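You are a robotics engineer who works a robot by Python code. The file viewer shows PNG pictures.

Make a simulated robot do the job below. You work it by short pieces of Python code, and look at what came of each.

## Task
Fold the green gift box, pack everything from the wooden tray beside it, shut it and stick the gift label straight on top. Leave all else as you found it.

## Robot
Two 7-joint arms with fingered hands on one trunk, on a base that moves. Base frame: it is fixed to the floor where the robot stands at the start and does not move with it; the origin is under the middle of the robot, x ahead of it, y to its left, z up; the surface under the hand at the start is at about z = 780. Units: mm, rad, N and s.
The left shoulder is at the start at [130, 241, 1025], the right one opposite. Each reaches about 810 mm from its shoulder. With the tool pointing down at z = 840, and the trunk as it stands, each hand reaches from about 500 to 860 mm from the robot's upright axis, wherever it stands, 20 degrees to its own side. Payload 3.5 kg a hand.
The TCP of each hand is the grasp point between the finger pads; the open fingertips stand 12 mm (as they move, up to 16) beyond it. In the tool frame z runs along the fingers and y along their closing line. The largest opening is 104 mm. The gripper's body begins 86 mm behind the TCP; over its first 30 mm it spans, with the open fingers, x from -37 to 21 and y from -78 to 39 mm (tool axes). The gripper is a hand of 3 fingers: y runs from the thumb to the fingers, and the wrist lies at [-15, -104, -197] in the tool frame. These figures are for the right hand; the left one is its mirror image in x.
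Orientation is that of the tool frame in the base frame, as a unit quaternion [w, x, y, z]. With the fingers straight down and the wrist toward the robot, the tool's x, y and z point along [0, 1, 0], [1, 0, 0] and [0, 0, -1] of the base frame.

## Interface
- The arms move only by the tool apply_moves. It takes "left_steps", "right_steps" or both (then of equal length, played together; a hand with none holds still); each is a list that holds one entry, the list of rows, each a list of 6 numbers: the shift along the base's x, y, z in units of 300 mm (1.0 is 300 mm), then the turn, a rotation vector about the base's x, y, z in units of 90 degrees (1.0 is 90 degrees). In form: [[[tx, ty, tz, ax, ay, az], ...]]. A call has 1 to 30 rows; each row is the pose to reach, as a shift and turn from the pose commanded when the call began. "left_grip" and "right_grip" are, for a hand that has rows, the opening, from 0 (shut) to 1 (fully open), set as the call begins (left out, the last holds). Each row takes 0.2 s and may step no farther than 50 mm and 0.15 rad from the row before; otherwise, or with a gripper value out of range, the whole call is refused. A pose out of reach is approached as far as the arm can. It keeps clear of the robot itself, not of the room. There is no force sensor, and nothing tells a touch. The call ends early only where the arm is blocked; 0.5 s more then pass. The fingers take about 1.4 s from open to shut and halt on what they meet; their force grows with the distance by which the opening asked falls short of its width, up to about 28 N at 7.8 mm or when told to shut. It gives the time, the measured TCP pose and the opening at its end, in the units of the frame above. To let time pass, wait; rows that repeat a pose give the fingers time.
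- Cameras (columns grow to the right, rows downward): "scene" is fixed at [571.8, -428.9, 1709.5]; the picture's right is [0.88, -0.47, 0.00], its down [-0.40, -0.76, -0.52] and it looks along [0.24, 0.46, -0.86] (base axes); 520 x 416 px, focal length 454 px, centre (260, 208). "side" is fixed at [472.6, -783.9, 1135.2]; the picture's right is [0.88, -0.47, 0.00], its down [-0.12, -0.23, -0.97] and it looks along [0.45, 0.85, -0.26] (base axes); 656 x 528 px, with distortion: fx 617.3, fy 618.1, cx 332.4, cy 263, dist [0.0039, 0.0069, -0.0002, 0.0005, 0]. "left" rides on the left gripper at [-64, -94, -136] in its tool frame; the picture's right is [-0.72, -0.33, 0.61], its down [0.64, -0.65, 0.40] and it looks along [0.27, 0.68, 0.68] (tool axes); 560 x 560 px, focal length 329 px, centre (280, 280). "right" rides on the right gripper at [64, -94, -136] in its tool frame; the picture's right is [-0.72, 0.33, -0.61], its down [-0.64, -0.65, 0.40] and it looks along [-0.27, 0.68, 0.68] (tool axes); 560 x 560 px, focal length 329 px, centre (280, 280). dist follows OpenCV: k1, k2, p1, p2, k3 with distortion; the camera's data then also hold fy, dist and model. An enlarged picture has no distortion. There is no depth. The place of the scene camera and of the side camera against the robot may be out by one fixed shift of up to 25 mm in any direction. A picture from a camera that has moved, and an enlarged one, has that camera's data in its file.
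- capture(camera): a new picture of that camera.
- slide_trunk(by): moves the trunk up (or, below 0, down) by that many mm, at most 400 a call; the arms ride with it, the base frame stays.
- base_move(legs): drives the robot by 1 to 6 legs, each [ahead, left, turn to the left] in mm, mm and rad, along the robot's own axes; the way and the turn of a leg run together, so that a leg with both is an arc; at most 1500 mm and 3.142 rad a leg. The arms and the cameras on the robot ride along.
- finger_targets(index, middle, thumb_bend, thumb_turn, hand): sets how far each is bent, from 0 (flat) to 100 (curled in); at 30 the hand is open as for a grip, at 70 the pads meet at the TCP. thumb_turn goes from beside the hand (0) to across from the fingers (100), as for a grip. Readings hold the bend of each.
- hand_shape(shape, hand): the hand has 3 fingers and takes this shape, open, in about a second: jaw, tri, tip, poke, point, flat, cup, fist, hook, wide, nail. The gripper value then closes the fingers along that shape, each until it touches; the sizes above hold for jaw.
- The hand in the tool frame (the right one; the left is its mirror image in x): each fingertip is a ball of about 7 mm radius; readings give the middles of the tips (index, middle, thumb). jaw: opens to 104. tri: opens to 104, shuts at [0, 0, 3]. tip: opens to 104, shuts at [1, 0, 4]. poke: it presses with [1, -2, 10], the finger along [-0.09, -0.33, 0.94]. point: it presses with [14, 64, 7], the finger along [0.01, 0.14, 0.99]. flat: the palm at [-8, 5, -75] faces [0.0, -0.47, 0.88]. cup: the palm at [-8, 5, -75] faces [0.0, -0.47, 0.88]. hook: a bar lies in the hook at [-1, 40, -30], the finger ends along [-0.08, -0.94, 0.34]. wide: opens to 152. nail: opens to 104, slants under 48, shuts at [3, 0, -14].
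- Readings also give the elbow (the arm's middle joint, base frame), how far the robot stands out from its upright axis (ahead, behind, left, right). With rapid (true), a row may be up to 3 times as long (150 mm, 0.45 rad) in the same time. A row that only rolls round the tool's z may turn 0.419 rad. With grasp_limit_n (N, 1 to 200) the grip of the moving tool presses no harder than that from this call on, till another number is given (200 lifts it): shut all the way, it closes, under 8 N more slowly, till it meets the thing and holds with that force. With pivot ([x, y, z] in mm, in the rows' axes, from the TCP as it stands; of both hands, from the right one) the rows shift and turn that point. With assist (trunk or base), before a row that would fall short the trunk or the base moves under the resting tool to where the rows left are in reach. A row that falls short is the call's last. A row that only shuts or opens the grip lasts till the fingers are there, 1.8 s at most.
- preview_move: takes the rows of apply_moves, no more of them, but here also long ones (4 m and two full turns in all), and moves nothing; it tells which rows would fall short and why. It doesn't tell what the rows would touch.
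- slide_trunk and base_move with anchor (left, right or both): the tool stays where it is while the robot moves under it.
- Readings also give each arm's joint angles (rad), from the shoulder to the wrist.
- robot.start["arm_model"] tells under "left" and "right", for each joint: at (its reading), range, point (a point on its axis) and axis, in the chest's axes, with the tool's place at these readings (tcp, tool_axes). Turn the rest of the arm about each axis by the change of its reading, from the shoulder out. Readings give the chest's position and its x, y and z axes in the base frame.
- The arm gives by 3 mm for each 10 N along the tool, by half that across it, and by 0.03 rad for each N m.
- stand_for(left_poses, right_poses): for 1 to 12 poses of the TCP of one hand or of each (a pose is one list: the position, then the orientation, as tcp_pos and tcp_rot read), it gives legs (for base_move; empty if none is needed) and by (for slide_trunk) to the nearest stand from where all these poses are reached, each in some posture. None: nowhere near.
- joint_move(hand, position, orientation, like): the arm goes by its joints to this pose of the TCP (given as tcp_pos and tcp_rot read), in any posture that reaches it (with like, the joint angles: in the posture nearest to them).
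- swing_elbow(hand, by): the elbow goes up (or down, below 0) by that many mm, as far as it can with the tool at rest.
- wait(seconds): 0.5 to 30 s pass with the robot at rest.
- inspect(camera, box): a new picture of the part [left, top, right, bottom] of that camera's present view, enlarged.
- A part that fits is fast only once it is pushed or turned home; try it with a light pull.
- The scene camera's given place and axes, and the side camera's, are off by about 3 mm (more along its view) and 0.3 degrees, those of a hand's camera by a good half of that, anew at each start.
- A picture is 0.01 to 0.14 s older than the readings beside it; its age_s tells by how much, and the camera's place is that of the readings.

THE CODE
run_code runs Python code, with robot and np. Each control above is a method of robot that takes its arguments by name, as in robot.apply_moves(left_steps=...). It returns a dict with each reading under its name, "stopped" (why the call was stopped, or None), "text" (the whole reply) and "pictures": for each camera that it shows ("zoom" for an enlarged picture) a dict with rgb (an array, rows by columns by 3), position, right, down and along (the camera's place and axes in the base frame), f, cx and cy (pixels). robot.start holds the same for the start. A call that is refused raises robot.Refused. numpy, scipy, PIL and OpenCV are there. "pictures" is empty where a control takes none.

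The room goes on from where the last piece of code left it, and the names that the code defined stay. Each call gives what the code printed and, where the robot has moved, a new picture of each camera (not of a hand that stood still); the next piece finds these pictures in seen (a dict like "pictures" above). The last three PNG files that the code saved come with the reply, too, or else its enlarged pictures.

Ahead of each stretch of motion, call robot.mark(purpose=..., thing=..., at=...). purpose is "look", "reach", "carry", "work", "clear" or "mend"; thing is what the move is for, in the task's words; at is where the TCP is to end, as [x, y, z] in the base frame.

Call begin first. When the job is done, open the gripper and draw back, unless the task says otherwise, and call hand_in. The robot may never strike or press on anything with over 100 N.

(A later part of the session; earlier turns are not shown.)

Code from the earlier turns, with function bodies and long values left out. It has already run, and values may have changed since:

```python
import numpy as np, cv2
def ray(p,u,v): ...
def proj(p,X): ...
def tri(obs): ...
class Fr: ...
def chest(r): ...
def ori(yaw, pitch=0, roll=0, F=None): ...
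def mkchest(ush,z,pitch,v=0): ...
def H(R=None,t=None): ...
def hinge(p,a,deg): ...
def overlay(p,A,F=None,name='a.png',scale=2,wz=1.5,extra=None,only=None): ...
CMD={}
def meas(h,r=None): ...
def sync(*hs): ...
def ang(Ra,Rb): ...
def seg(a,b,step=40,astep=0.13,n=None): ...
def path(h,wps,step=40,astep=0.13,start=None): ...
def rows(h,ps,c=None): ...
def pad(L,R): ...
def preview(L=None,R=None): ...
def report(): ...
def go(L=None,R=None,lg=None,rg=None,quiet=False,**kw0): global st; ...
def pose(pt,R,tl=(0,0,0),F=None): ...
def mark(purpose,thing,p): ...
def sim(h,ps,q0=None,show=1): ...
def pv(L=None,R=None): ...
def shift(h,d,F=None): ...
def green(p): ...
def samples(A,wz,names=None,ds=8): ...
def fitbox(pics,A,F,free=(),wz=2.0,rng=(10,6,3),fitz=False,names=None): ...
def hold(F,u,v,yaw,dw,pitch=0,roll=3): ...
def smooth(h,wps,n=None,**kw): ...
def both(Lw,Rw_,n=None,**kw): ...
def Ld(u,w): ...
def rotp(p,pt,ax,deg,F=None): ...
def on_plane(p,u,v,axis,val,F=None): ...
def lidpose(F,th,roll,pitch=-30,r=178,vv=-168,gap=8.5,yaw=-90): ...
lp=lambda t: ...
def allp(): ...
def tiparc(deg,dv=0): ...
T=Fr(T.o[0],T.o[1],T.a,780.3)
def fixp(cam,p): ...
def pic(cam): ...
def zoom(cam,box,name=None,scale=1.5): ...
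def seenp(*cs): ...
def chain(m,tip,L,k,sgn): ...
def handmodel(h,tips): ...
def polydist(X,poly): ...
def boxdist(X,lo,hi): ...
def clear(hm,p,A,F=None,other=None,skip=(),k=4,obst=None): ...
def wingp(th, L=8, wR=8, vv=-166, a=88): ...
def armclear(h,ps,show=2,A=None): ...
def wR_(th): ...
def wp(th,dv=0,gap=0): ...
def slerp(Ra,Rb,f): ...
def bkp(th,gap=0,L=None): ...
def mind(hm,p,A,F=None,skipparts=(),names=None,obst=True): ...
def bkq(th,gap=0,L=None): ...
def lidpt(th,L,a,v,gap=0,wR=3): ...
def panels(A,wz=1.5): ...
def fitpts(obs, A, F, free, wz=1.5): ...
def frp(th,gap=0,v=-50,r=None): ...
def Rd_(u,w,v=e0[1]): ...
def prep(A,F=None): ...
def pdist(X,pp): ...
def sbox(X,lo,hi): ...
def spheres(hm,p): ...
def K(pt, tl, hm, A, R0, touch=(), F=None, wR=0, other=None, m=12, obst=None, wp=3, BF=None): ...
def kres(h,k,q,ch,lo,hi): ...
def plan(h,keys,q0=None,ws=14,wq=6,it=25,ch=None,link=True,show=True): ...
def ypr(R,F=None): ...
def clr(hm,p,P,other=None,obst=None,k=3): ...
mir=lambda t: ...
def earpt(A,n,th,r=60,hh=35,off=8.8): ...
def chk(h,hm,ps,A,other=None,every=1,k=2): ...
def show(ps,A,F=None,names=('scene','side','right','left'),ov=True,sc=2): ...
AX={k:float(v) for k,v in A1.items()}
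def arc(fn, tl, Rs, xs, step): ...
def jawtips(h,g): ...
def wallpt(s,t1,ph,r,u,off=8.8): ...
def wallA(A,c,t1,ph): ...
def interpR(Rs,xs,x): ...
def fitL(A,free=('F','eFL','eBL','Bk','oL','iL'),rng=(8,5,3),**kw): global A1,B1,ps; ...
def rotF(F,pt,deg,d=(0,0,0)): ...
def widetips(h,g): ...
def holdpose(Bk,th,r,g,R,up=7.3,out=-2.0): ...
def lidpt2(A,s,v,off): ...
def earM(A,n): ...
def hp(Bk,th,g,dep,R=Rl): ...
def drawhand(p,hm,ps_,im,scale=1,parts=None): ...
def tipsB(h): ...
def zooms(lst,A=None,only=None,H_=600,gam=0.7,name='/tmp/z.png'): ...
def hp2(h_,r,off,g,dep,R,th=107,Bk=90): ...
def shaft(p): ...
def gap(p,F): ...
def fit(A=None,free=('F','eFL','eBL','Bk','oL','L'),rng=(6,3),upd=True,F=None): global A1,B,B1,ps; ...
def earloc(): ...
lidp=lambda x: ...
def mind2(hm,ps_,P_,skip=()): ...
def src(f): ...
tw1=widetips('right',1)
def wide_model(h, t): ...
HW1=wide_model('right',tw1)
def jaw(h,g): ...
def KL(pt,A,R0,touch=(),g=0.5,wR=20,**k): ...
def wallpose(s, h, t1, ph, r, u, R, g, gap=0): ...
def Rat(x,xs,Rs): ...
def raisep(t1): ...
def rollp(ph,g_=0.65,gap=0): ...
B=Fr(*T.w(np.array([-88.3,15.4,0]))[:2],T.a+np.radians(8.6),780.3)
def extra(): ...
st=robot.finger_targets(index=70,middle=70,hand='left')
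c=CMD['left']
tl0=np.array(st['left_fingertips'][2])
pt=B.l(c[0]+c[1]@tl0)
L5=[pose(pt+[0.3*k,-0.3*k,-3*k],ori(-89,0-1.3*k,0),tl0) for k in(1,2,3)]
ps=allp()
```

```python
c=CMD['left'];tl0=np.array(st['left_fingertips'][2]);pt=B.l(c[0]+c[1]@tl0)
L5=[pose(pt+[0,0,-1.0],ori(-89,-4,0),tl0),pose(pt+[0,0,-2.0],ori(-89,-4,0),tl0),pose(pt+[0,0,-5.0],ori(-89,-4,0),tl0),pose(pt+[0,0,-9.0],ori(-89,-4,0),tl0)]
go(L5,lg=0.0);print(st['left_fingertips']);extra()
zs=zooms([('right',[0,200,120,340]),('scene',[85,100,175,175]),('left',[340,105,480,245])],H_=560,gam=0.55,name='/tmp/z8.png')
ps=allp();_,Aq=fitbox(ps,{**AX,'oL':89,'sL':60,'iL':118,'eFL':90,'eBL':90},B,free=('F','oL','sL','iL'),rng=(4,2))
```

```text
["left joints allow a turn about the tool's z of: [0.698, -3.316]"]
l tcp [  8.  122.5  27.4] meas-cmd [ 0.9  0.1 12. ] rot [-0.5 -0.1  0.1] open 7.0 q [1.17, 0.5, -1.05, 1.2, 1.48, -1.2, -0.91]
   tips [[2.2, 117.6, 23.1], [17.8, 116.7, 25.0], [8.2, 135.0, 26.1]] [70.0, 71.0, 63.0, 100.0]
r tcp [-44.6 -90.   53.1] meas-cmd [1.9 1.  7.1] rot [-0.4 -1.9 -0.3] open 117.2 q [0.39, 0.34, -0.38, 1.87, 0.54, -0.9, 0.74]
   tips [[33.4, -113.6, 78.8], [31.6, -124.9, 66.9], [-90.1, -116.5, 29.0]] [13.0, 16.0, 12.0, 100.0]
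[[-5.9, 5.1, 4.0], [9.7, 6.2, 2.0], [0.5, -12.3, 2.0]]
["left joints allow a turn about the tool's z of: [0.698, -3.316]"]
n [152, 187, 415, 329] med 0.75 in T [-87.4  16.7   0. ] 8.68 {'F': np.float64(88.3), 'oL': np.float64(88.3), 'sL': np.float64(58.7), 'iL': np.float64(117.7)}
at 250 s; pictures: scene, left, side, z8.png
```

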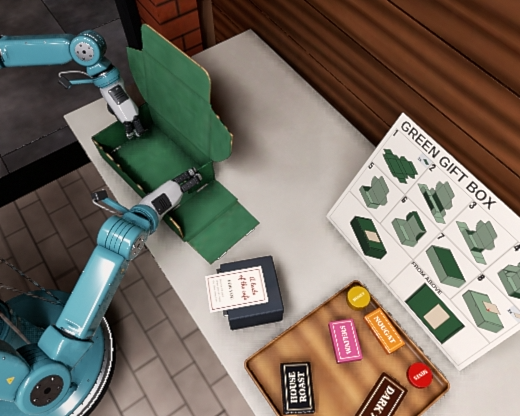

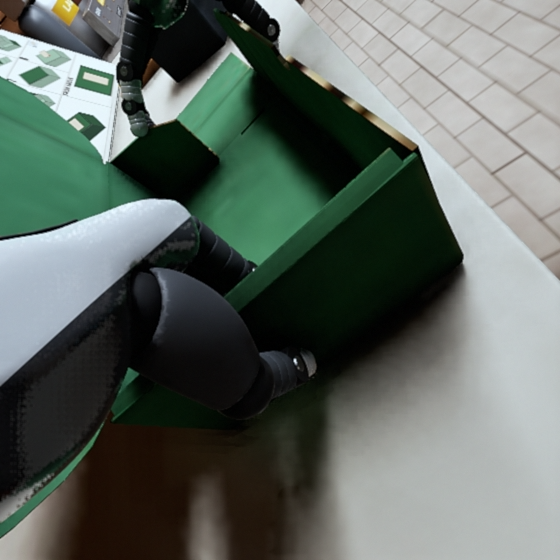

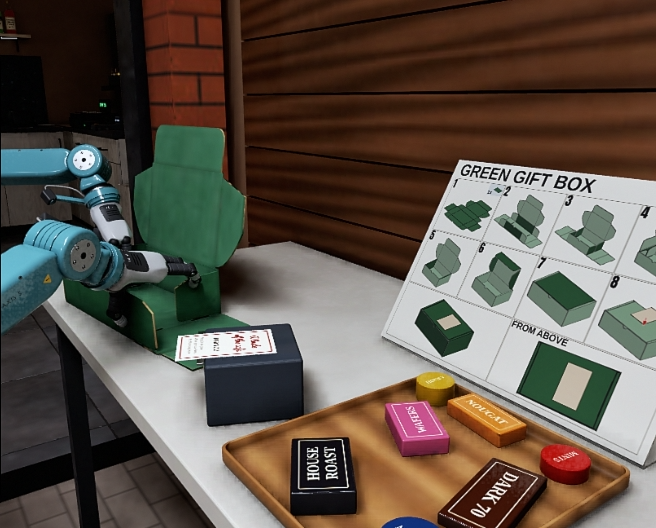

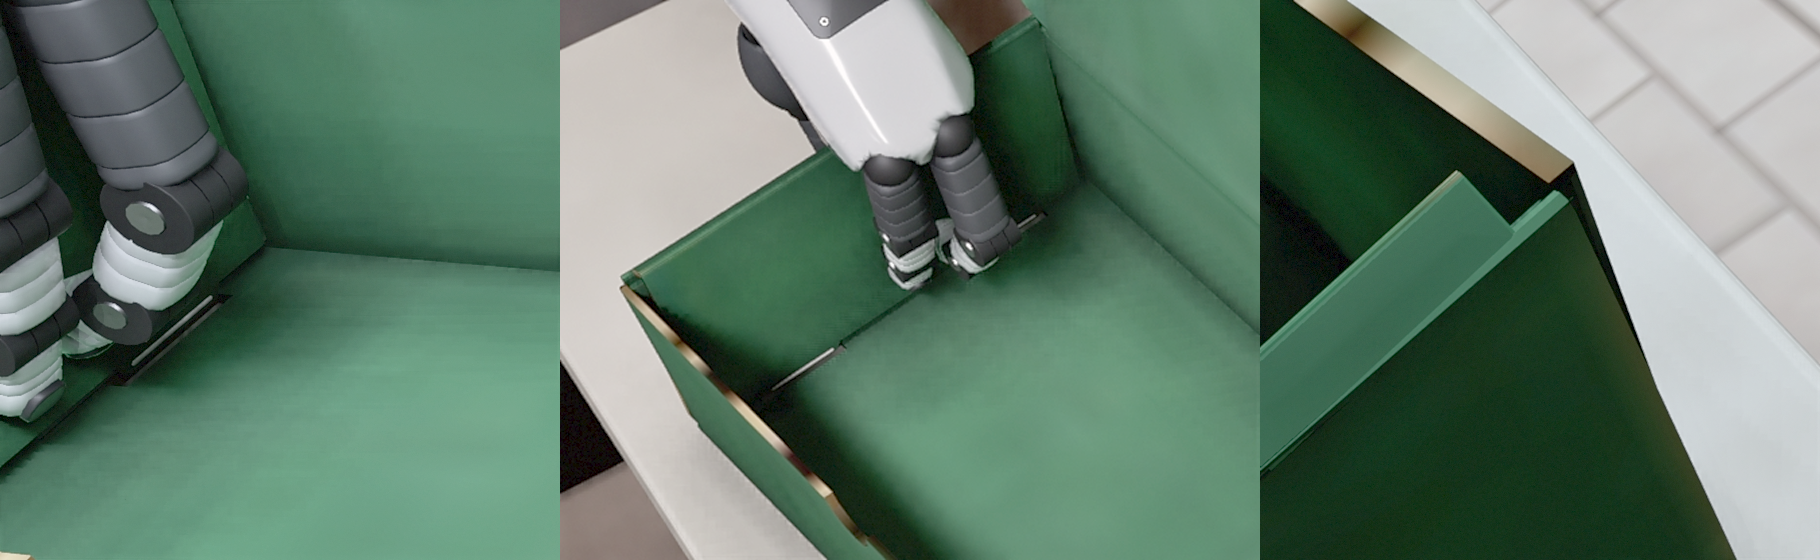

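```python
print(st['text'])
zs=zooms([('right',[10,255,70,310]),('scene',[106,138,128,158]),('scene',[134,118,156,138]),('side',[118,222,158,262])],H_=520,gam=0.5,name='/tmp/z9.png')
```

```text
time: 250.2
left_tcp_pos: [631.6, 411.1, 807.7]
left_tcp_rot: [-0.03, 0.988, 0.149, -0.004]
left_opening: 7.0
left_shape: jaw
left_bend: [70.0, 71.0, 63.0, 100.0]
left_fingertips: [[-5.9, 5.1, 4.0], [9.7, 6.2, 2.0], [0.5, -12.3, 2.0]]
left_joint angles: [1.169, 0.496, -1.052, 1.203, 1.485, -1.201, -0.913]
left_elbow: [362.2, 600.6, 1022.1]
right_tcp_pos: [639.7, 192.3, 833.4]
right_tcp_rot: [-0.216, 0.623, 0.693, 0.291]
right_opening: 117.2
right_shape: fingers
right_bend: [13.0, 16.0, 12.0, 100.0]
right_fingertips: [[5.6, 84.0, -14.6], [-10.9, 83.2, -13.3], [-39.3, -41.3, -10.1]]
right_joint angles: [0.386, 0.335, -0.384, 1.866, 0.538, -0.895, 0.745]
right_elbow: [298.4, -103.1, 882.2]
left joints allow a turn about the tool's z of: [0.698, -3.316]
trunk travel left (down, up): [-255.0, 499.0]
robot x, y, heading: [87.4, 203.8, 0.132]
stands out: [636.0, 240.0, 439.0, 397.0]
chest position: [145.1, 207.3, 1161.4]
chest axes: [[0.9781, 0.1293, -0.1633], [-0.131, 0.9914, 0.0], [0.1619, 0.0214, 0.9866]]
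at 250 s; pictures: none, as the robot has not moved
```

View /tmp/z9.png

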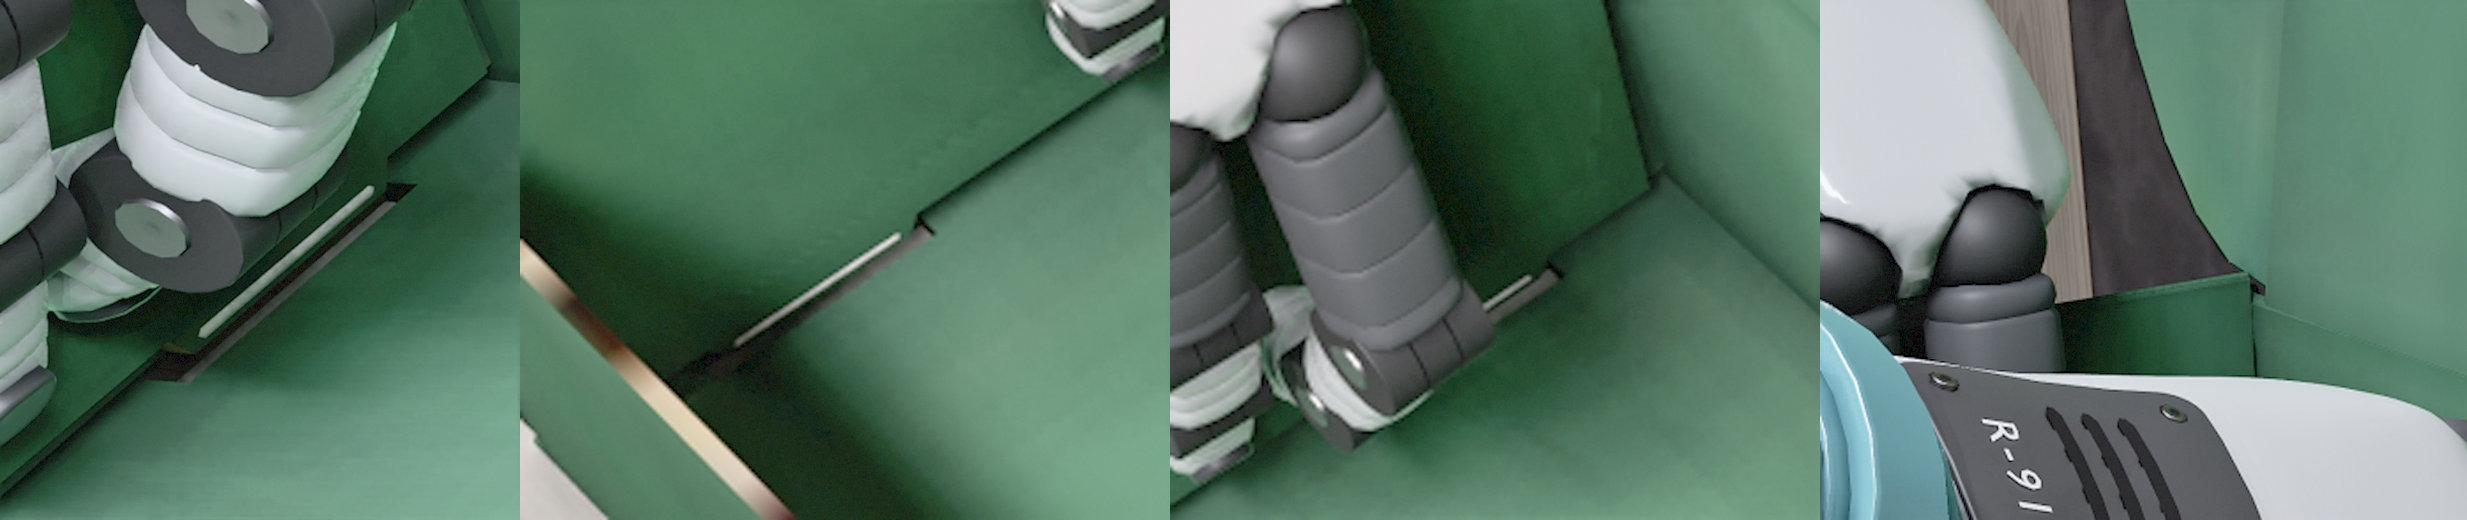

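```python
z=zs[0];s=520/z['rgb'].shape[0]
def bp(z,s,x,y,ax,val): return np.round(on_plane(z,x/s,y/s,ax,val,B),1)
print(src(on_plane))
for nm,(x,y) in dict(rimNear=(188,382),rimFar=(416,185),endNearOut=(148,378),endFarOut=(387,186)).items(): print(nm,bp(z,s,x,y,2,3))
for nm,(x,y) in dict(tabNear=(198,352),tabFar=(385,192),wallEdgeNear=(162,346),wallEdgeFar=(388,158),wallCorner=(488,68),beadN=(203,333),beadF=(370,189)).items(): print(nm,[bp(z,s,x,y,1,v_).tolist() for v_ in(120,122)])
z=zs[1];s=520/z['rgb'].shape[0]
for nm,(x,y) in dict(rimFar=(935-520,232),endOut=(920-520,215),beadF=(897-520,237),beadN=(738-520,343)).items(): print(nm,bp(z,s,x,y,2,3),[bp(z,s,x,y,1,v_).tolist() for v_ in(120,122)])
zs2=zooms([('right',[25,270,65,305])],H_=900,gam=0.4,name='/tmp/z10.png')
```

```text
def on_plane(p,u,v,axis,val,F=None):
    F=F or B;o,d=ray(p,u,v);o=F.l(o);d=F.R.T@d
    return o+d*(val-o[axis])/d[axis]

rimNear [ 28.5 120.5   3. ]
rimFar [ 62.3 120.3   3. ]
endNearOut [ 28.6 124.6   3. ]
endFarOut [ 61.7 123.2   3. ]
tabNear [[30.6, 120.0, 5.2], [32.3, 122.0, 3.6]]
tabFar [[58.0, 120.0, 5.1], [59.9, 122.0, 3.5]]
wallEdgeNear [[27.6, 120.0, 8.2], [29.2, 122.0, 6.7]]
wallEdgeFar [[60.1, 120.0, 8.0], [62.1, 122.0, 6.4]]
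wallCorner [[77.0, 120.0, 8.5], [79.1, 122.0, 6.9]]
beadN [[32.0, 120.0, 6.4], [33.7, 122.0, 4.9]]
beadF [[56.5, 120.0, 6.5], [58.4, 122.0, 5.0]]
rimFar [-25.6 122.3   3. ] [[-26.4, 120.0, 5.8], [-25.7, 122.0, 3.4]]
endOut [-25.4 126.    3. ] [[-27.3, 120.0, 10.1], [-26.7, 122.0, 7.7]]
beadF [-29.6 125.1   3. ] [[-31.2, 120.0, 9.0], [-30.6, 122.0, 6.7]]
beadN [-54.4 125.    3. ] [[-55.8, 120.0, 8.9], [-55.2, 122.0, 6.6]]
at 250 s; pictures: z10.png
```

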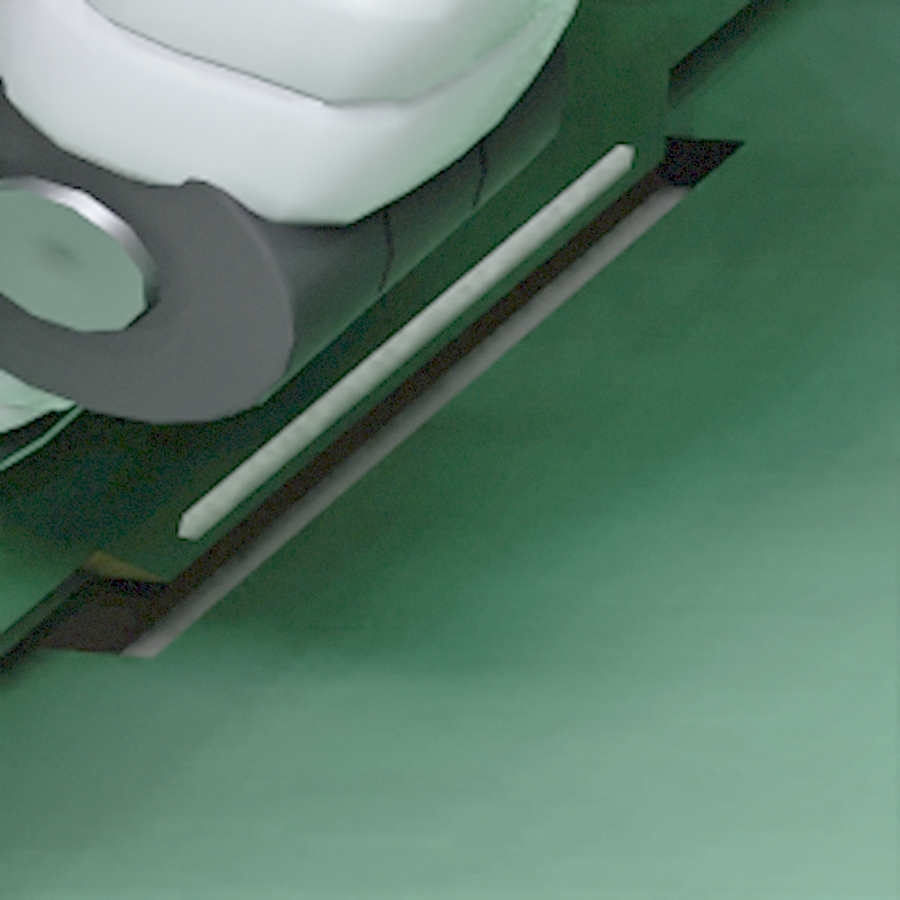

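View /tmp/z10.png

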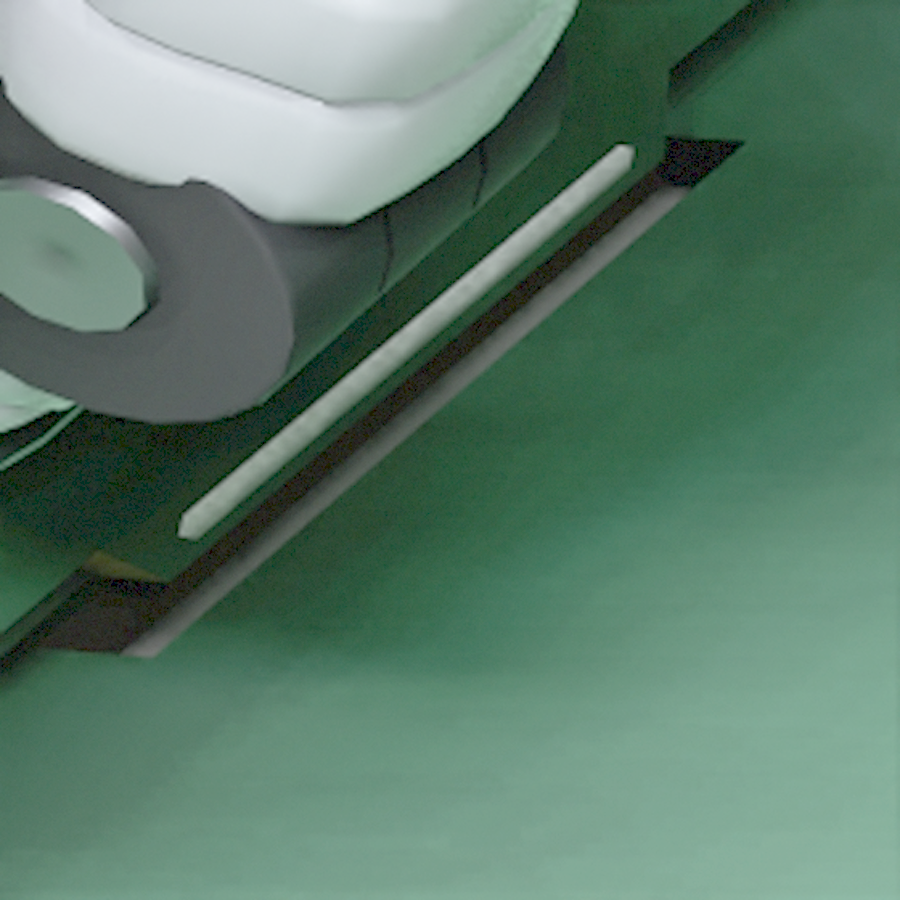

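```python
B=Fr(*T.w(np.array([-87.8,16.4,0]))[:2],T.a+np.radians(8.65),780.3)
AX.update(oL=89,sL=52,iL=128,eFL=90,eBL=90,F=88.5,Bk=91.5)
HLn=wide_model('left',st['left_fingertips']);oL_=spheres(HLn,meas('left'))
gP=0.45;tp_=widetips('right',gP);HP=wide_model('right',tp_);fP=(tp_[0]+tp_[1])/2
ridge=np.array([-52,124.0,95.0])
kr=[K(ridge+[0,-4,25],fP,HP,AX,ori(88,8,0),wR=200,other=oL_),K(ridge,fP,HP,AX,ori(88,8,0),wR=200,other=oL_,touch=('iL','oL'),m=4)]
pr=plan('right',kr)
cr=CMD['right'];HRh=wide_model('right',st['right_fingertips'])
fi=tw1[0];p0=B.l(cr[0]+cr[1]@fi)
u1=pose(p0+[0,0,15],ori(-12,3,41),fi);u2=pose(p0+[-8,2,50],ori(-10,-3,36),fi)
R1=[u1]+path('right',[u2],step=20,start=u1)
chk('right',HW1,R1,AX,other=(HLn,[meas('left')]),k=3)
m1=pose((-20,-20,150),ori(35,4,18),fP);pre=pose(ridge+[0,-1,14],ori(88,8,0),fP)
m2=pose(ridge+[-6,-35,40],ori(78,8,4),fP)
R2=smooth('right',[m1,m2,pre],start=u2)
chk('right',HP,R2,AX,other=(HLn,[meas('left')]),k=3)
print(pv(R=R1+R2))
```

```text
0 [-52. 120. 120.] ypr [88, 8, 0] e0 [ 1.2  0.1 -1.   1.2  1.4 -1.3 -0.8] other/mid2:15 iL/mid3:26 F/th3:29
1 [-52. 124.  95.] ypr [88, 8, 0] e0 [ 1.2  0.1 -1.   1.2  1.5 -1.2 -0.8] iL/mid3:1 oL/mid3:5 eFL/idx3:9
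  r 0 [-48. -93.  65.] eBR/idx3:1 F/th2:17 eFR/th1:21
  r 1 [-51. -93.  79.] eBR/mid3:6 F/th2:29 eFR/th2:35
  r 2 [-55. -94.  94.] eBR/mid3:16 F/th2:41 wR/mid2:47
  r 3 [-58. -94. 108.] eBR/mid3:27 wR/mid2:51 L/mid2:53
  r 0 [-58. -90. 112.] F/th3:23 eBR/mid3:35 eFR/th3:44
  r 1 [-57. -82. 119.] F/th3:28 eBR/mid3:46 eFR/th3:50
  r 2 [-57. -75. 126.] F/th3:33 eFR/th3:55 eBR/mid3:57
  r 3 [-56. -67. 133.] F/th3:38 eFR/th3:61 eBR/mid3:70
  r 4 [-55. -59. 140.] F/th3:43 eFR/th3:66 L/mid1:79
  r 5 [-55. -52. 147.] F/th3:49 eFR/th3:73 L/mid1:80
  r 6 [-55. -43. 153.] F/th3:54 eFR/th3:79 L/mid1:83
  r 7 [-57. -29. 151.] F/th3:52 other/idx3:79 eFR/th3:84
  r 8 [-59. -14. 148.] F/th3:48 other/idx3:65 eFR/th3:91
  r 9 [-61.   2. 145.] F/th3:44 other/mid2:50 iL/idx3:95
  r 10 [-64.  17. 142.] other/mid2:38 F/th3:41 iL/idx3:79
  r 11 [-66.  32. 139.] other/mid2:32 F/th3:38 iL/idx3:65
  r 12 [-67.  49. 134.] other/mid2:27 F/th3:33 iL/idx3:50
  r 13 [-60.  71. 118.] other/mid2:17 F/th3:23 iL/mid3:25
  r 14 [-56.  81. 110.] other/mid2:14 iL/mid3:15 oL/mid3:19
ok
at 250 s; pictures: scene, side
```

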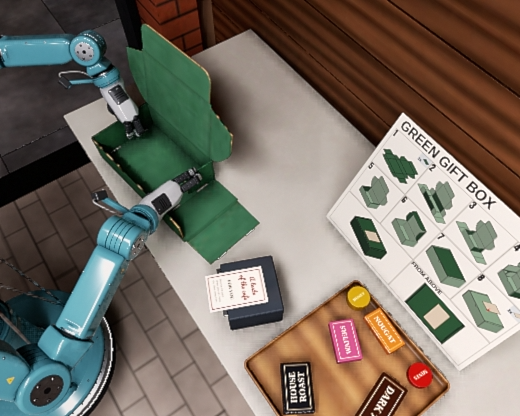

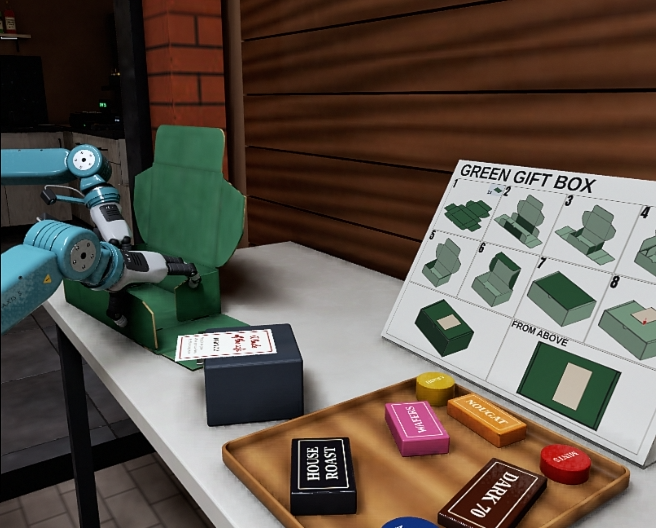

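```python
mark('reach','top of the left wall of the gift box',pre)
go(R=R1,rg=1.0,quiet=True)
go(R=R2,rg=gP);print(st['right_fingertips'],st['right_shape'])
fit(AX,free=('F','Bk','L','oL','eBR'),rng=(5,2))
zs=zooms([('right',[200,130,420,380]),('scene',[85,100,175,175]),('left',[280,60,500,280])],H_=600,gam=0.6,name='/tmp/z11.png')
```

```text
["right joints allow a turn about the tool's z of: [2.269, -0.698]"]
l tcp [ 10.1 122.8  27.7] meas-cmd [ 2.7  1.2 12.3] rot [-0.5 -0.1  0.1] open 6.5 q [1.17, 0.5, -1.05, 1.2, 1.48, -1.2, -0.91]
   tips [[4.3, 117.9, 23.4], [19.9, 117.0, 25.5], [9.8, 135.6, 27.6]] [70.0, 71.0, 63.0, 100.0]
r tcp [-56.9  82.8 110.3] meas-cmd [-0.9  1.4  0.4] rot [ 0.1 -0.1 -0.1] open 68.8 q [1.12, 0.01, -0.82, 1.22, 1.28, -1.37, -0.83]
   tips [[-61.1, 124.5, 112.1], [-45.0, 123.9, 112.3], [-57.9, 41.8, 101.3]] [44.0, 44.0, 43.0, 99.0]
[[5.8, 41.4, 4.1], [-10.3, 41.4, 3.9], [-0.5, -41.9, 3.1]] wide
n [106, 76, 315, 333] med 0.59 in T [-87.7  16.7   0. ] 8.67 {'F': np.float64(86.8), 'Bk': np.float64(91.9), 'L': np.float64(-11.1), 'oL': np.float64(90.9), 'eBR': np.float64(112.9)}
at 256 s; pictures: scene, right, side, z11.png
```

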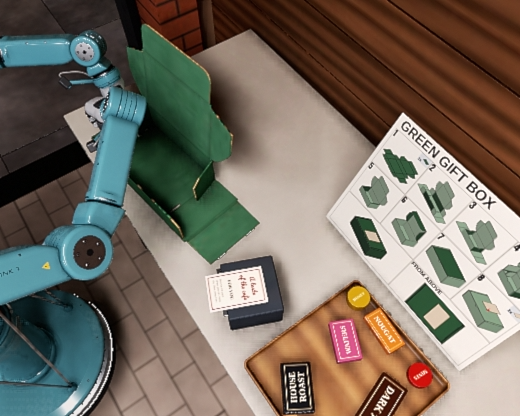

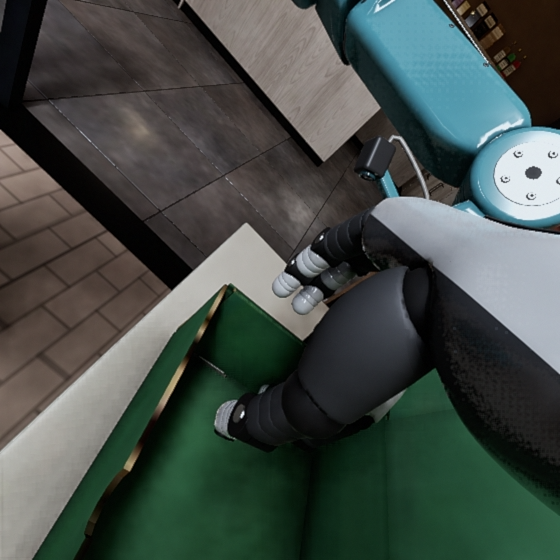

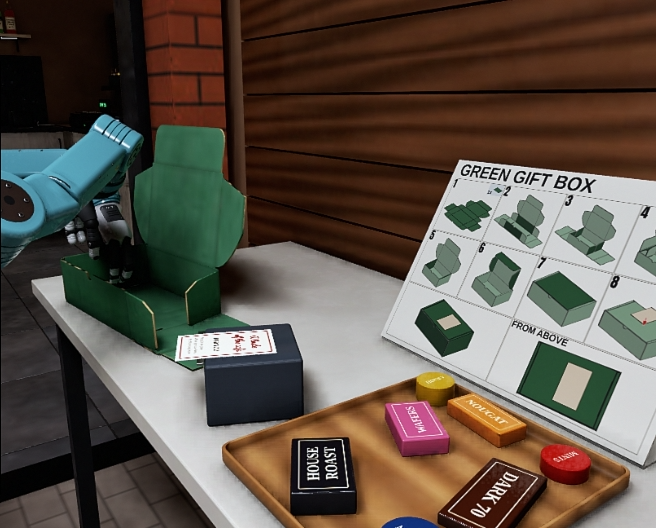

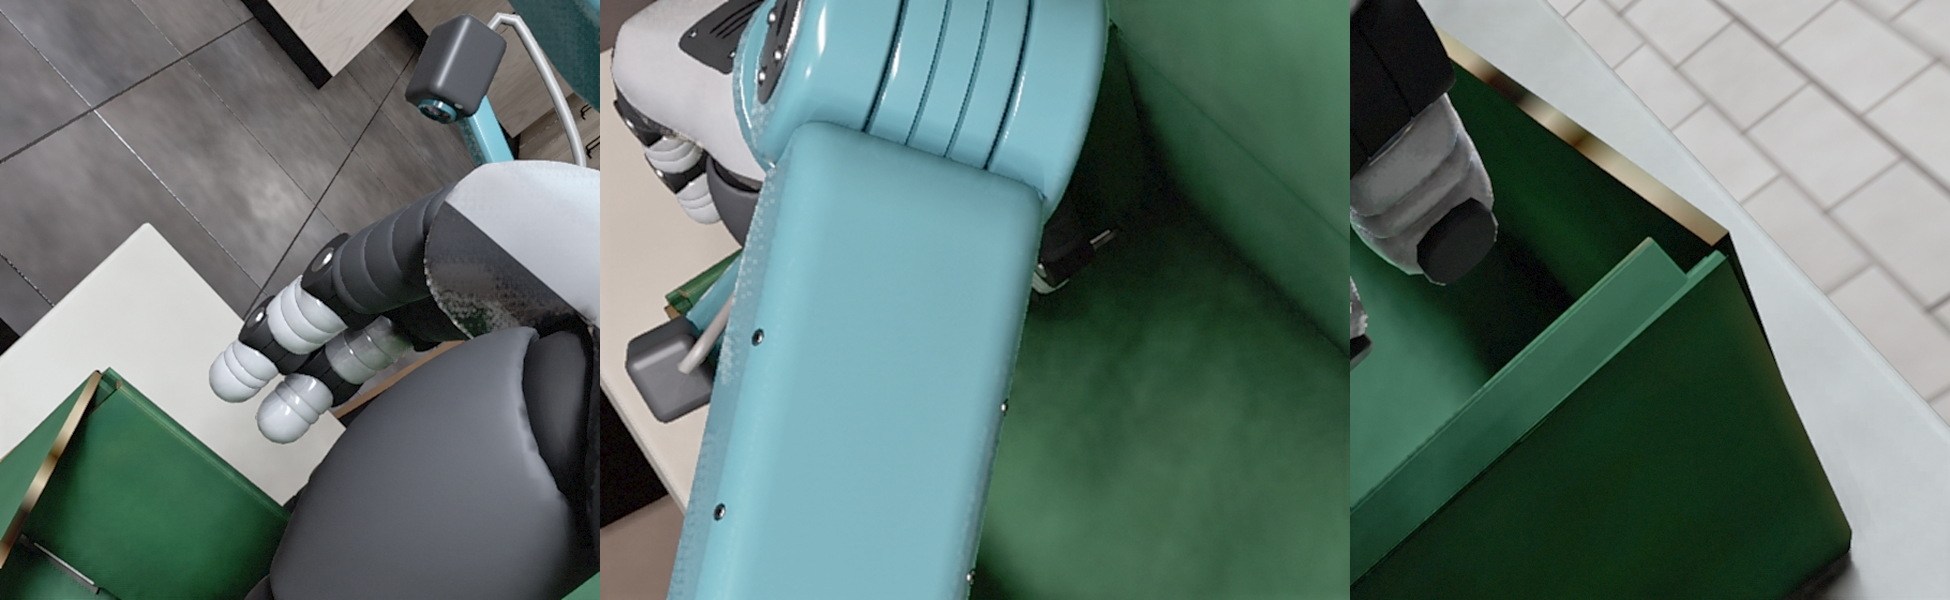

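```python
zr,zl=zs[0],zs[2];sr=600/zr['rgb'].shape[0];sl=600/zl['rgb'].shape[0]
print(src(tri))
def tri2(o):
    A_=np.zeros((3,3));b_=np.zeros(3);rs=[]
    for z,x,y in o:
        p_,d_=ray(z,x,y);d_=d_/np.linalg.norm(d_);M=np.eye(3)-np.outer(d_,d_);A_+=M;b_+=M@p_;rs.append((p_,M))
    X=np.linalg.solve(A_,b_);return np.round(B.l(X),1),[round(float(np.linalg.norm(M@(X-p_))),1) for p_,M in rs]
print('ridge end',tri2([(zr,118/sr,381/sr),(zl,297/sl,238/sl)]))
print('outer top corner',tri2([(zr,107/sr,369/sr),(zl,370/sl,252/sl)]))
print('front wall top corner',tri2([(zr,97/sr,372/sr),(zl,378/sl,233/sl)]))
print('index',tri2([(zr,238/sr,375/sr),(zl,84/sl,232/sl)]),tipsB('right')[0])
for X in tipsB('right')[:2]: print(proj(zr,B.w(X)[None])[0]*sr,proj(zl,B.w(X)[None])[0]*sl)
```

```text
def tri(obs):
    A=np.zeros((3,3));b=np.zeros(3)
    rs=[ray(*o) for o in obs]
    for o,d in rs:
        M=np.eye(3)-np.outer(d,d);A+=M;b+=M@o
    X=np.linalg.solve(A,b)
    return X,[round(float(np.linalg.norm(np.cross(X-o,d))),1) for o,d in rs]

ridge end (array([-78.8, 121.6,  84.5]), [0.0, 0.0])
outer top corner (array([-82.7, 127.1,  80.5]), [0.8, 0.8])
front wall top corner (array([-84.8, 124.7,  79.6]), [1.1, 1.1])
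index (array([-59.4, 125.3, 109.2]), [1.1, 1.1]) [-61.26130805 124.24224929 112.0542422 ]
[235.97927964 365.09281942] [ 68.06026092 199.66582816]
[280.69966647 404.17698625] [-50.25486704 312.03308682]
at 256 s; pictures: none, as the robot has not moved
```

```python
c=CMD['right']
Rr=[(c[0]+B.R@np.array(d_),c[1]) for d_ in([0.5,-1.3,-11.],[1,-1.5,-19.],[1,-1.5,-25.],[1,-1.5,-31.])]
mark('work','top of the left wall of the gift box',Rr[-1])
go(R=Rr);print(st['right_fingertips'])
zs=zooms([('right',[170,230,340,420]),('scene',[134,118,156,138]),('left',[280,60,500,280])],H_=600,gam=0.55,name='/tmp/z12.png')
```

```text
["right joints allow a turn about the tool's z of: [2.094, -0.698]"]
l tcp [  9.8 122.6  27.7] meas-cmd [ 2.5  1.3 12.3] rot [-0.5 -0.2  0.2] open 6.4 q [1.17, 0.5, -1.05, 1.2, 1.48, -1.2, -0.92]
   tips [[4.0, 117.6, 23.4], [19.6, 116.8, 25.6], [9.4, 135.3, 27.6]] [70.0, 71.0, 63.0, 100.0]
r tcp [-55.1  80.3  88.8] meas-cmd [0.  0.7 9.9] rot [ 1.6 -0.4 -0. ] open 68.8 q [1.09, 0.01, -0.82, 1.18, 1.28, -1.33, -0.91]
   tips [[-59.4, 121.9, 91.7], [-42.5, 121.1, 92.6], [-55.9, 39.5, 78.7]] [44.0, 44.0, 43.0, 99.0]
[[5.8, 41.4, 4.1], [-11.1, 41.3, 3.3], [-0.5, -41.9, 3.1]]
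at 257 s; pictures: scene, right, side, z12.png
```

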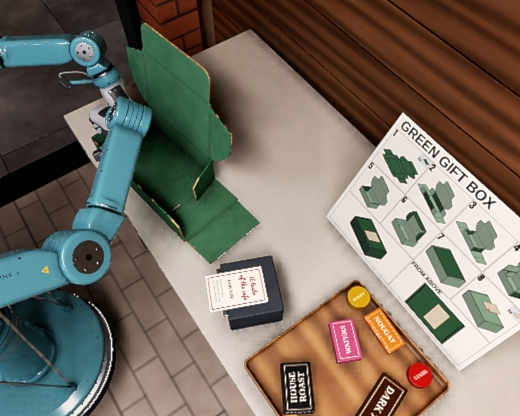

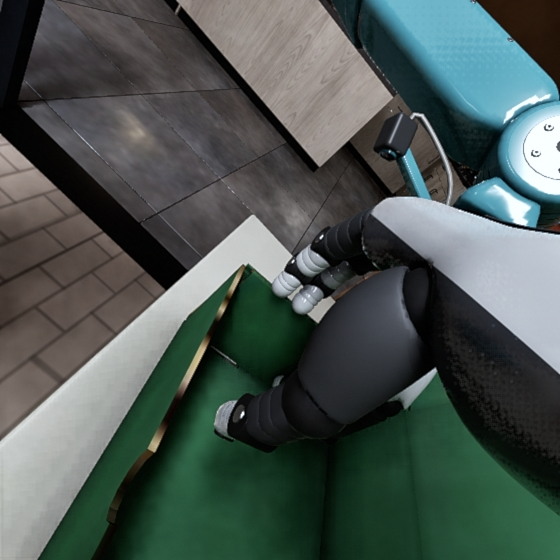

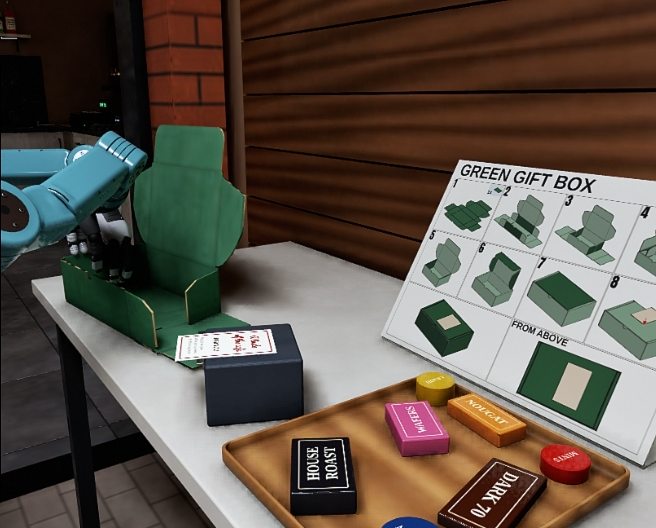

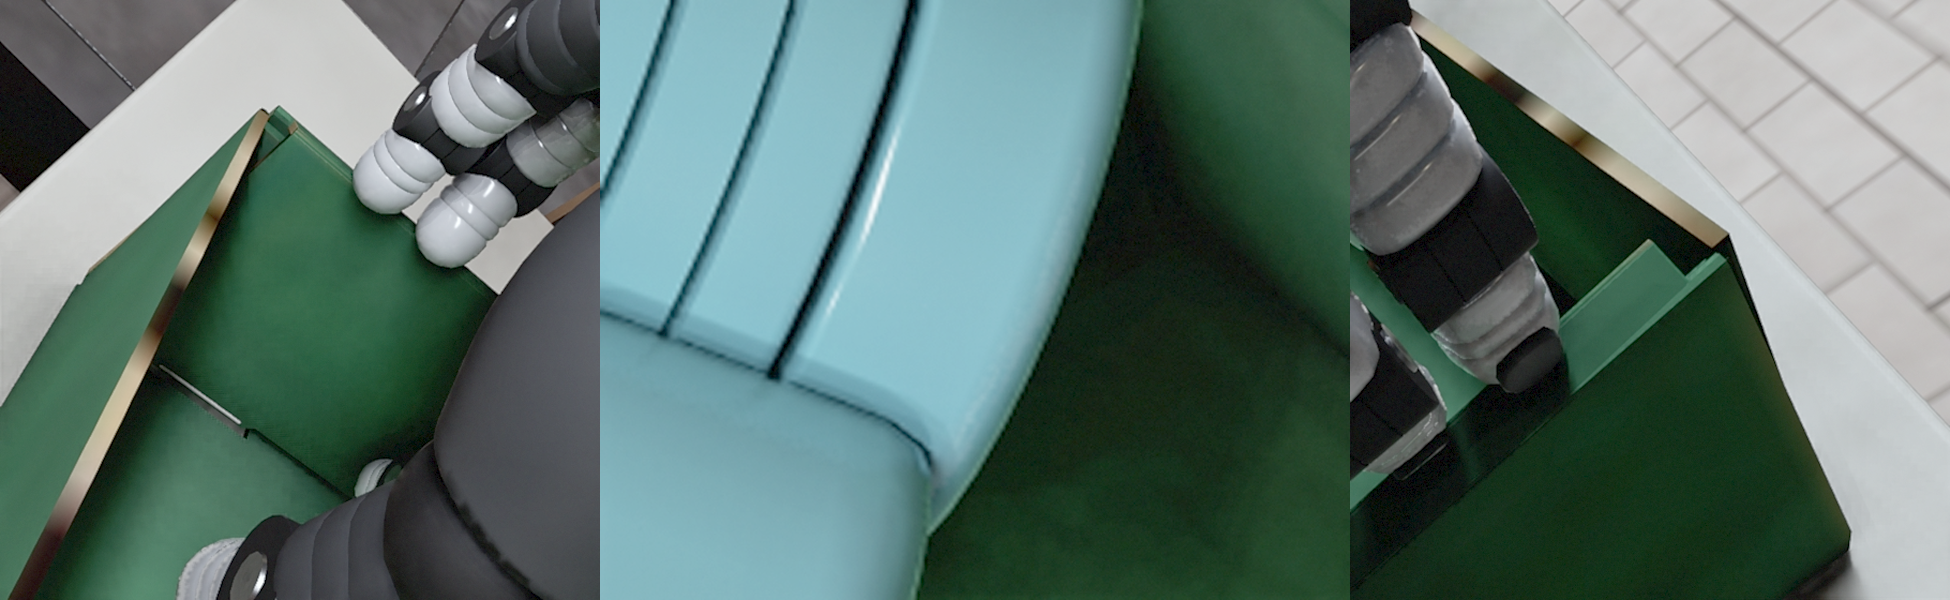

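```python
zs=zooms([('right',[202,332,252,382]),('right',[230,255,275,300]),('left',[375,135,430,190])],H_=700,gam=0.45,name='/tmp/z13.png')
```

```text
at 257 s; pictures: none, as the robot has not moved
```

View /tmp/z13.png

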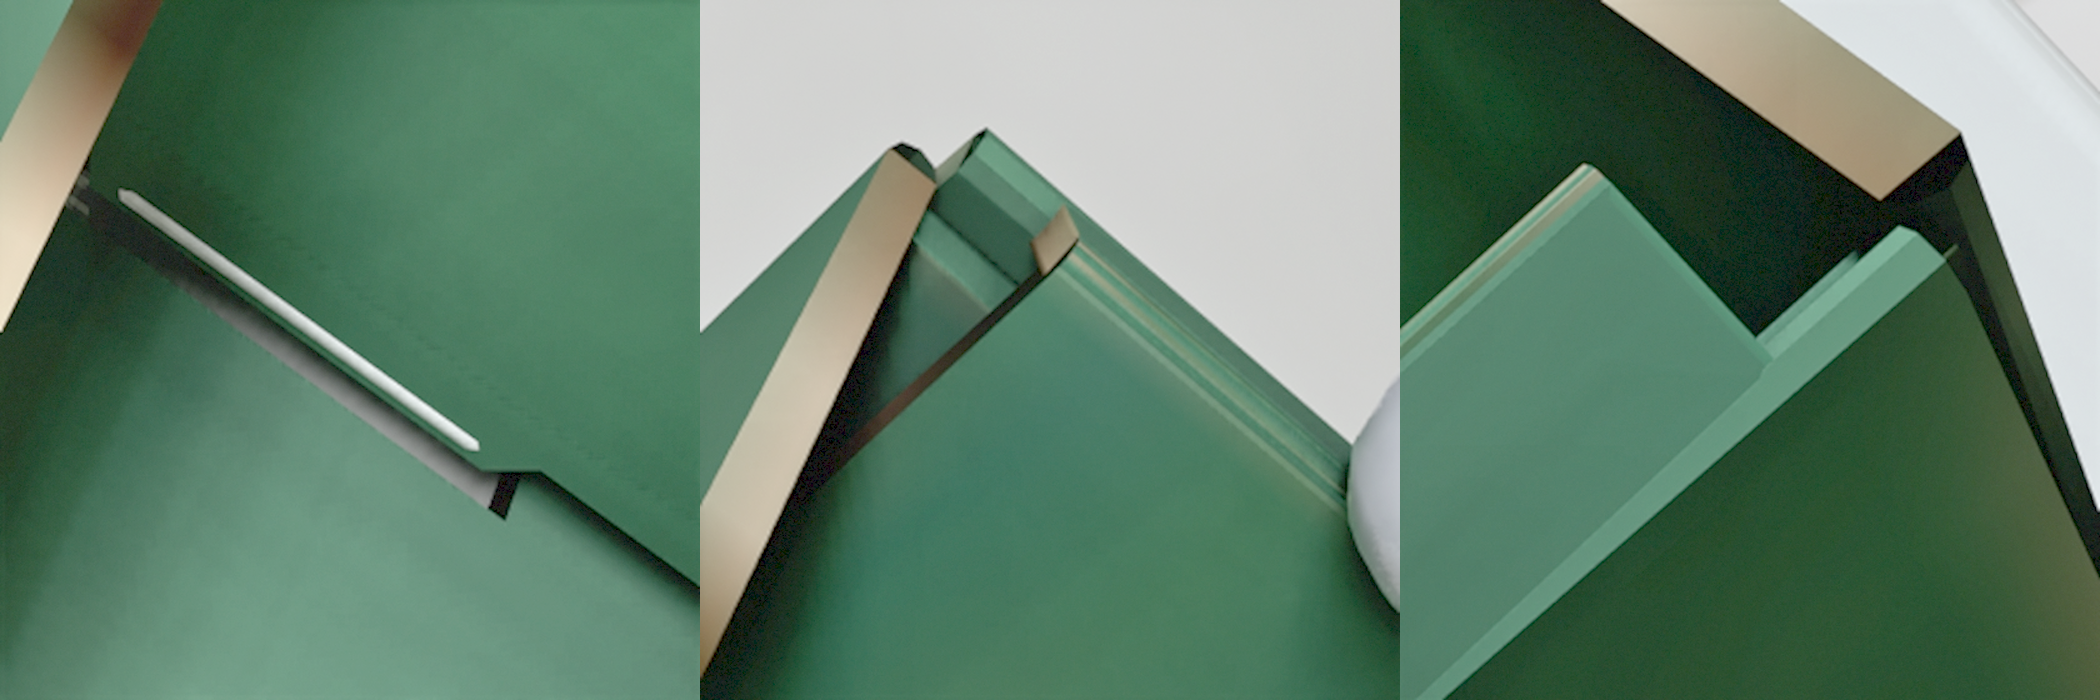

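```python
z=zs[0];s=700/z['rgb'].shape[0]
print(np.round(B.l(z['position']),1))
for nm,(x,y) in dict(rimEnd=(505,519),rimMid=(300,368),endOut=(519,476),tabCorner=(484,470),tabMid=(300,334),wallEdge=(541,472),beadEnd=(474,444)).items(): print(nm,[bp(z,s,x,y,2,w_).tolist() for w_ in(3,4.3,6)])
```

```text
[-122.2  -32.6  203. ]
rimEnd [[-25.6, 119.9, 3.0], [-26.2, 118.9, 4.3], [-27.0, 117.6, 6.0]]
rimMid [[-40.5, 120.1, 3.0], [-41.1, 119.1, 4.3], [-41.8, 117.8, 6.0]]
endOut [[-25.7, 122.8, 3.0], [-26.3, 121.8, 4.3], [-27.1, 120.5, 6.0]]
tabCorner [[-27.9, 121.7, 3.0], [-28.5, 120.7, 4.3], [-29.3, 119.4, 6.0]]
tabMid [[-41.3, 122.0, 3.0], [-41.9, 121.0, 4.3], [-42.5, 119.7, 6.0]]
wallEdge [[-24.5, 123.9, 3.0], [-25.1, 122.9, 4.3], [-25.9, 121.6, 6.0]]
beadEnd [[-29.0, 122.8, 3.0], [-29.6, 121.8, 4.3], [-30.4, 120.5, 6.0]]
at 257 s; pictures: none, as the robot has not moved
```

```python
c=CMD['left']
L6=[(c[0]+B.R@np.array(d_),c[1]) for d_ in([0.8,0,5.],[1.2,0,10.])]
go(L6,lg=0.0,grasp_limit_n=7);print(st['left_fingertips'])
zs=zooms([('right',[202,332,252,382]),('right',[230,255,275,300]),('left',[375,135,430,190])],H_=560,gam=0.45,name='/tmp/z14.png')
```

```text
["left joints allow a turn about the tool's z of: [0.698, -1.396]"]
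l tcp [ 10.6 121.   27.7] meas-cmd [ 2.1 -0.3  2.3] rot [-0.3  0.   0.1] open 9.0 q [1.17, 0.5, -1.05, 1.2, 1.48, -1.21, -0.91]
   tips [[5.0, 116.3, 23.2], [21.3, 114.0, 25.4], [10.1, 136.1, 26.1]] [70.0, 71.0, 63.0, 100.0]
r tcp [-54.6  81.3  87.8] meas-cmd [0.5 1.7 8.9] rot [ 1.8 -0.4  0.3] open 71.7 q [1.09, 0.01, -0.81, 1.18, 1.29, -1.33, -0.91]
   tips [[-59.5, 125.1, 90.8], [-42.5, 123.8, 90.4], [-55.2, 40.5, 77.6]] [42.0, 42.0, 43.0, 99.0]
[[-5.7, 4.9, 4.2], [10.6, 7.3, 1.8], [-0.2, -15.0, 2.6]]
at 258 s; pictures: scene, right, side, z14.png
```

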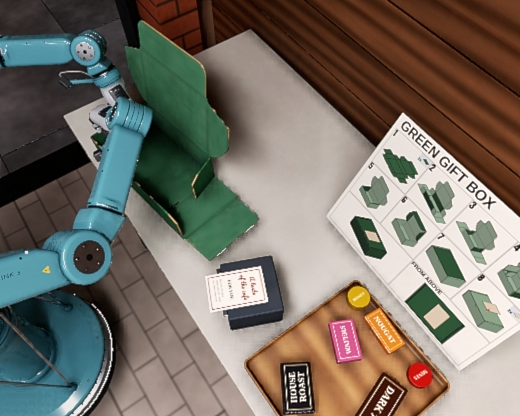

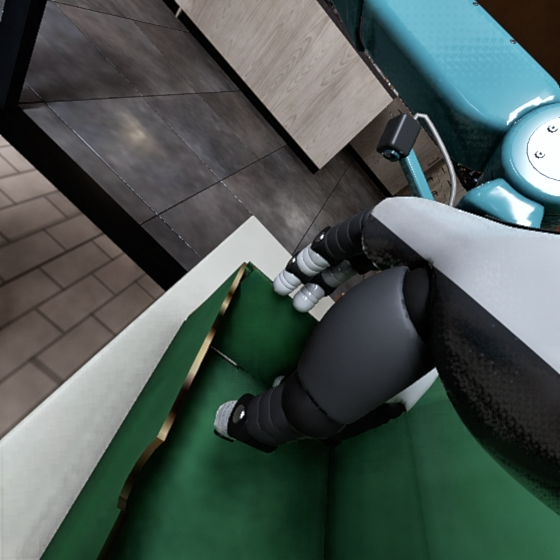

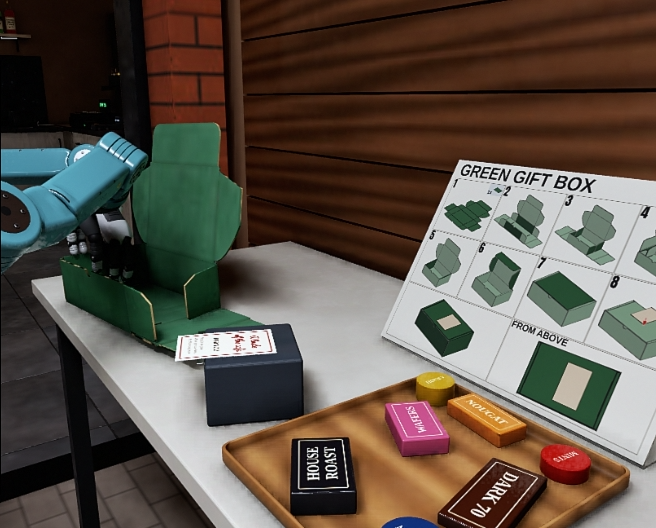

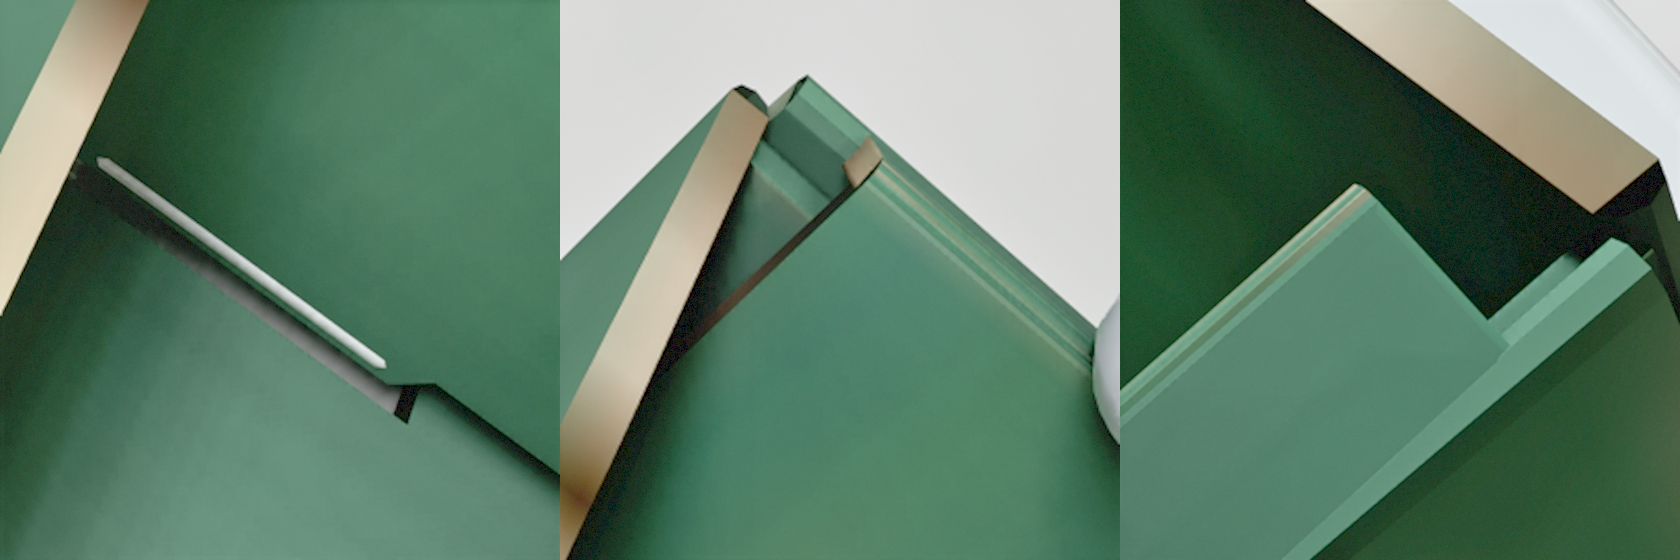

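```python
cl=CMD['left'];cr=CMD['right']
L6=[(cl[0]+B.R@np.array(d_),cl[1]) for d_ in([0,-1.0,0.],[0,-1.5,0.],[0,-1.5,-0.5],[0,-1.5,-1.])]
R6=[(cr[0]+B.R@np.array(d_),cr[1]) for d_ in([0,-2.0,1.],[0,-3.5,0.],[0,-4,-4.],[0,-4,-8.])]
go(L6,R6);print(st['left_fingertips'],st['right_fingertips'])
zs=zooms([('right',[202,332,252,382]),('right',[230,255,300,325]),('left',[300,120,440,260])],H_=560,gam=0.45,name='/tmp/z14.png')
```

```text
["left joints allow a turn about the tool's z of: [0.698, -1.571]", "right joints allow a turn about the tool's z of: [2.094, -0.524]"]
l tcp [ 10.  121.5  26.1] meas-cmd [1.5 1.7 1.7] rot [-0.   0.1  0.1] open 7.5 q [1.17, 0.49, -1.05, 1.2, 1.48, -1.21, -0.91]
   tips [[3.6, 116.0, 22.1], [21.0, 114.6, 22.8], [9.5, 136.9, 24.4]] [70.0, 70.0, 64.0, 100.0]
r tcp [-54.2  76.9  83.4] meas-cmd [ 0.9  1.3 12.5] rot [ 2.5 -0.2  0.2] open 70.1 q [1.07, 0.02, -0.81, 1.18, 1.3, -1.32, -0.93]
   tips [[-58.7, 122.6, 89.0], [-40.7, 116.0, 85.7], [-54.9, 36.2, 72.7]] [40.0, 44.0, 43.0, 99.0]
[[-6.5, 5.6, 3.6], [10.9, 7.3, 2.8], [-0.2, -15.3, 2.8]] [[5.9, 45.8, 2.8], [-12.2, 39.3, 5.0], [-0.5, -41.9, 3.1]]
at 259 s; pictures: scene, right, side, z14.png
```

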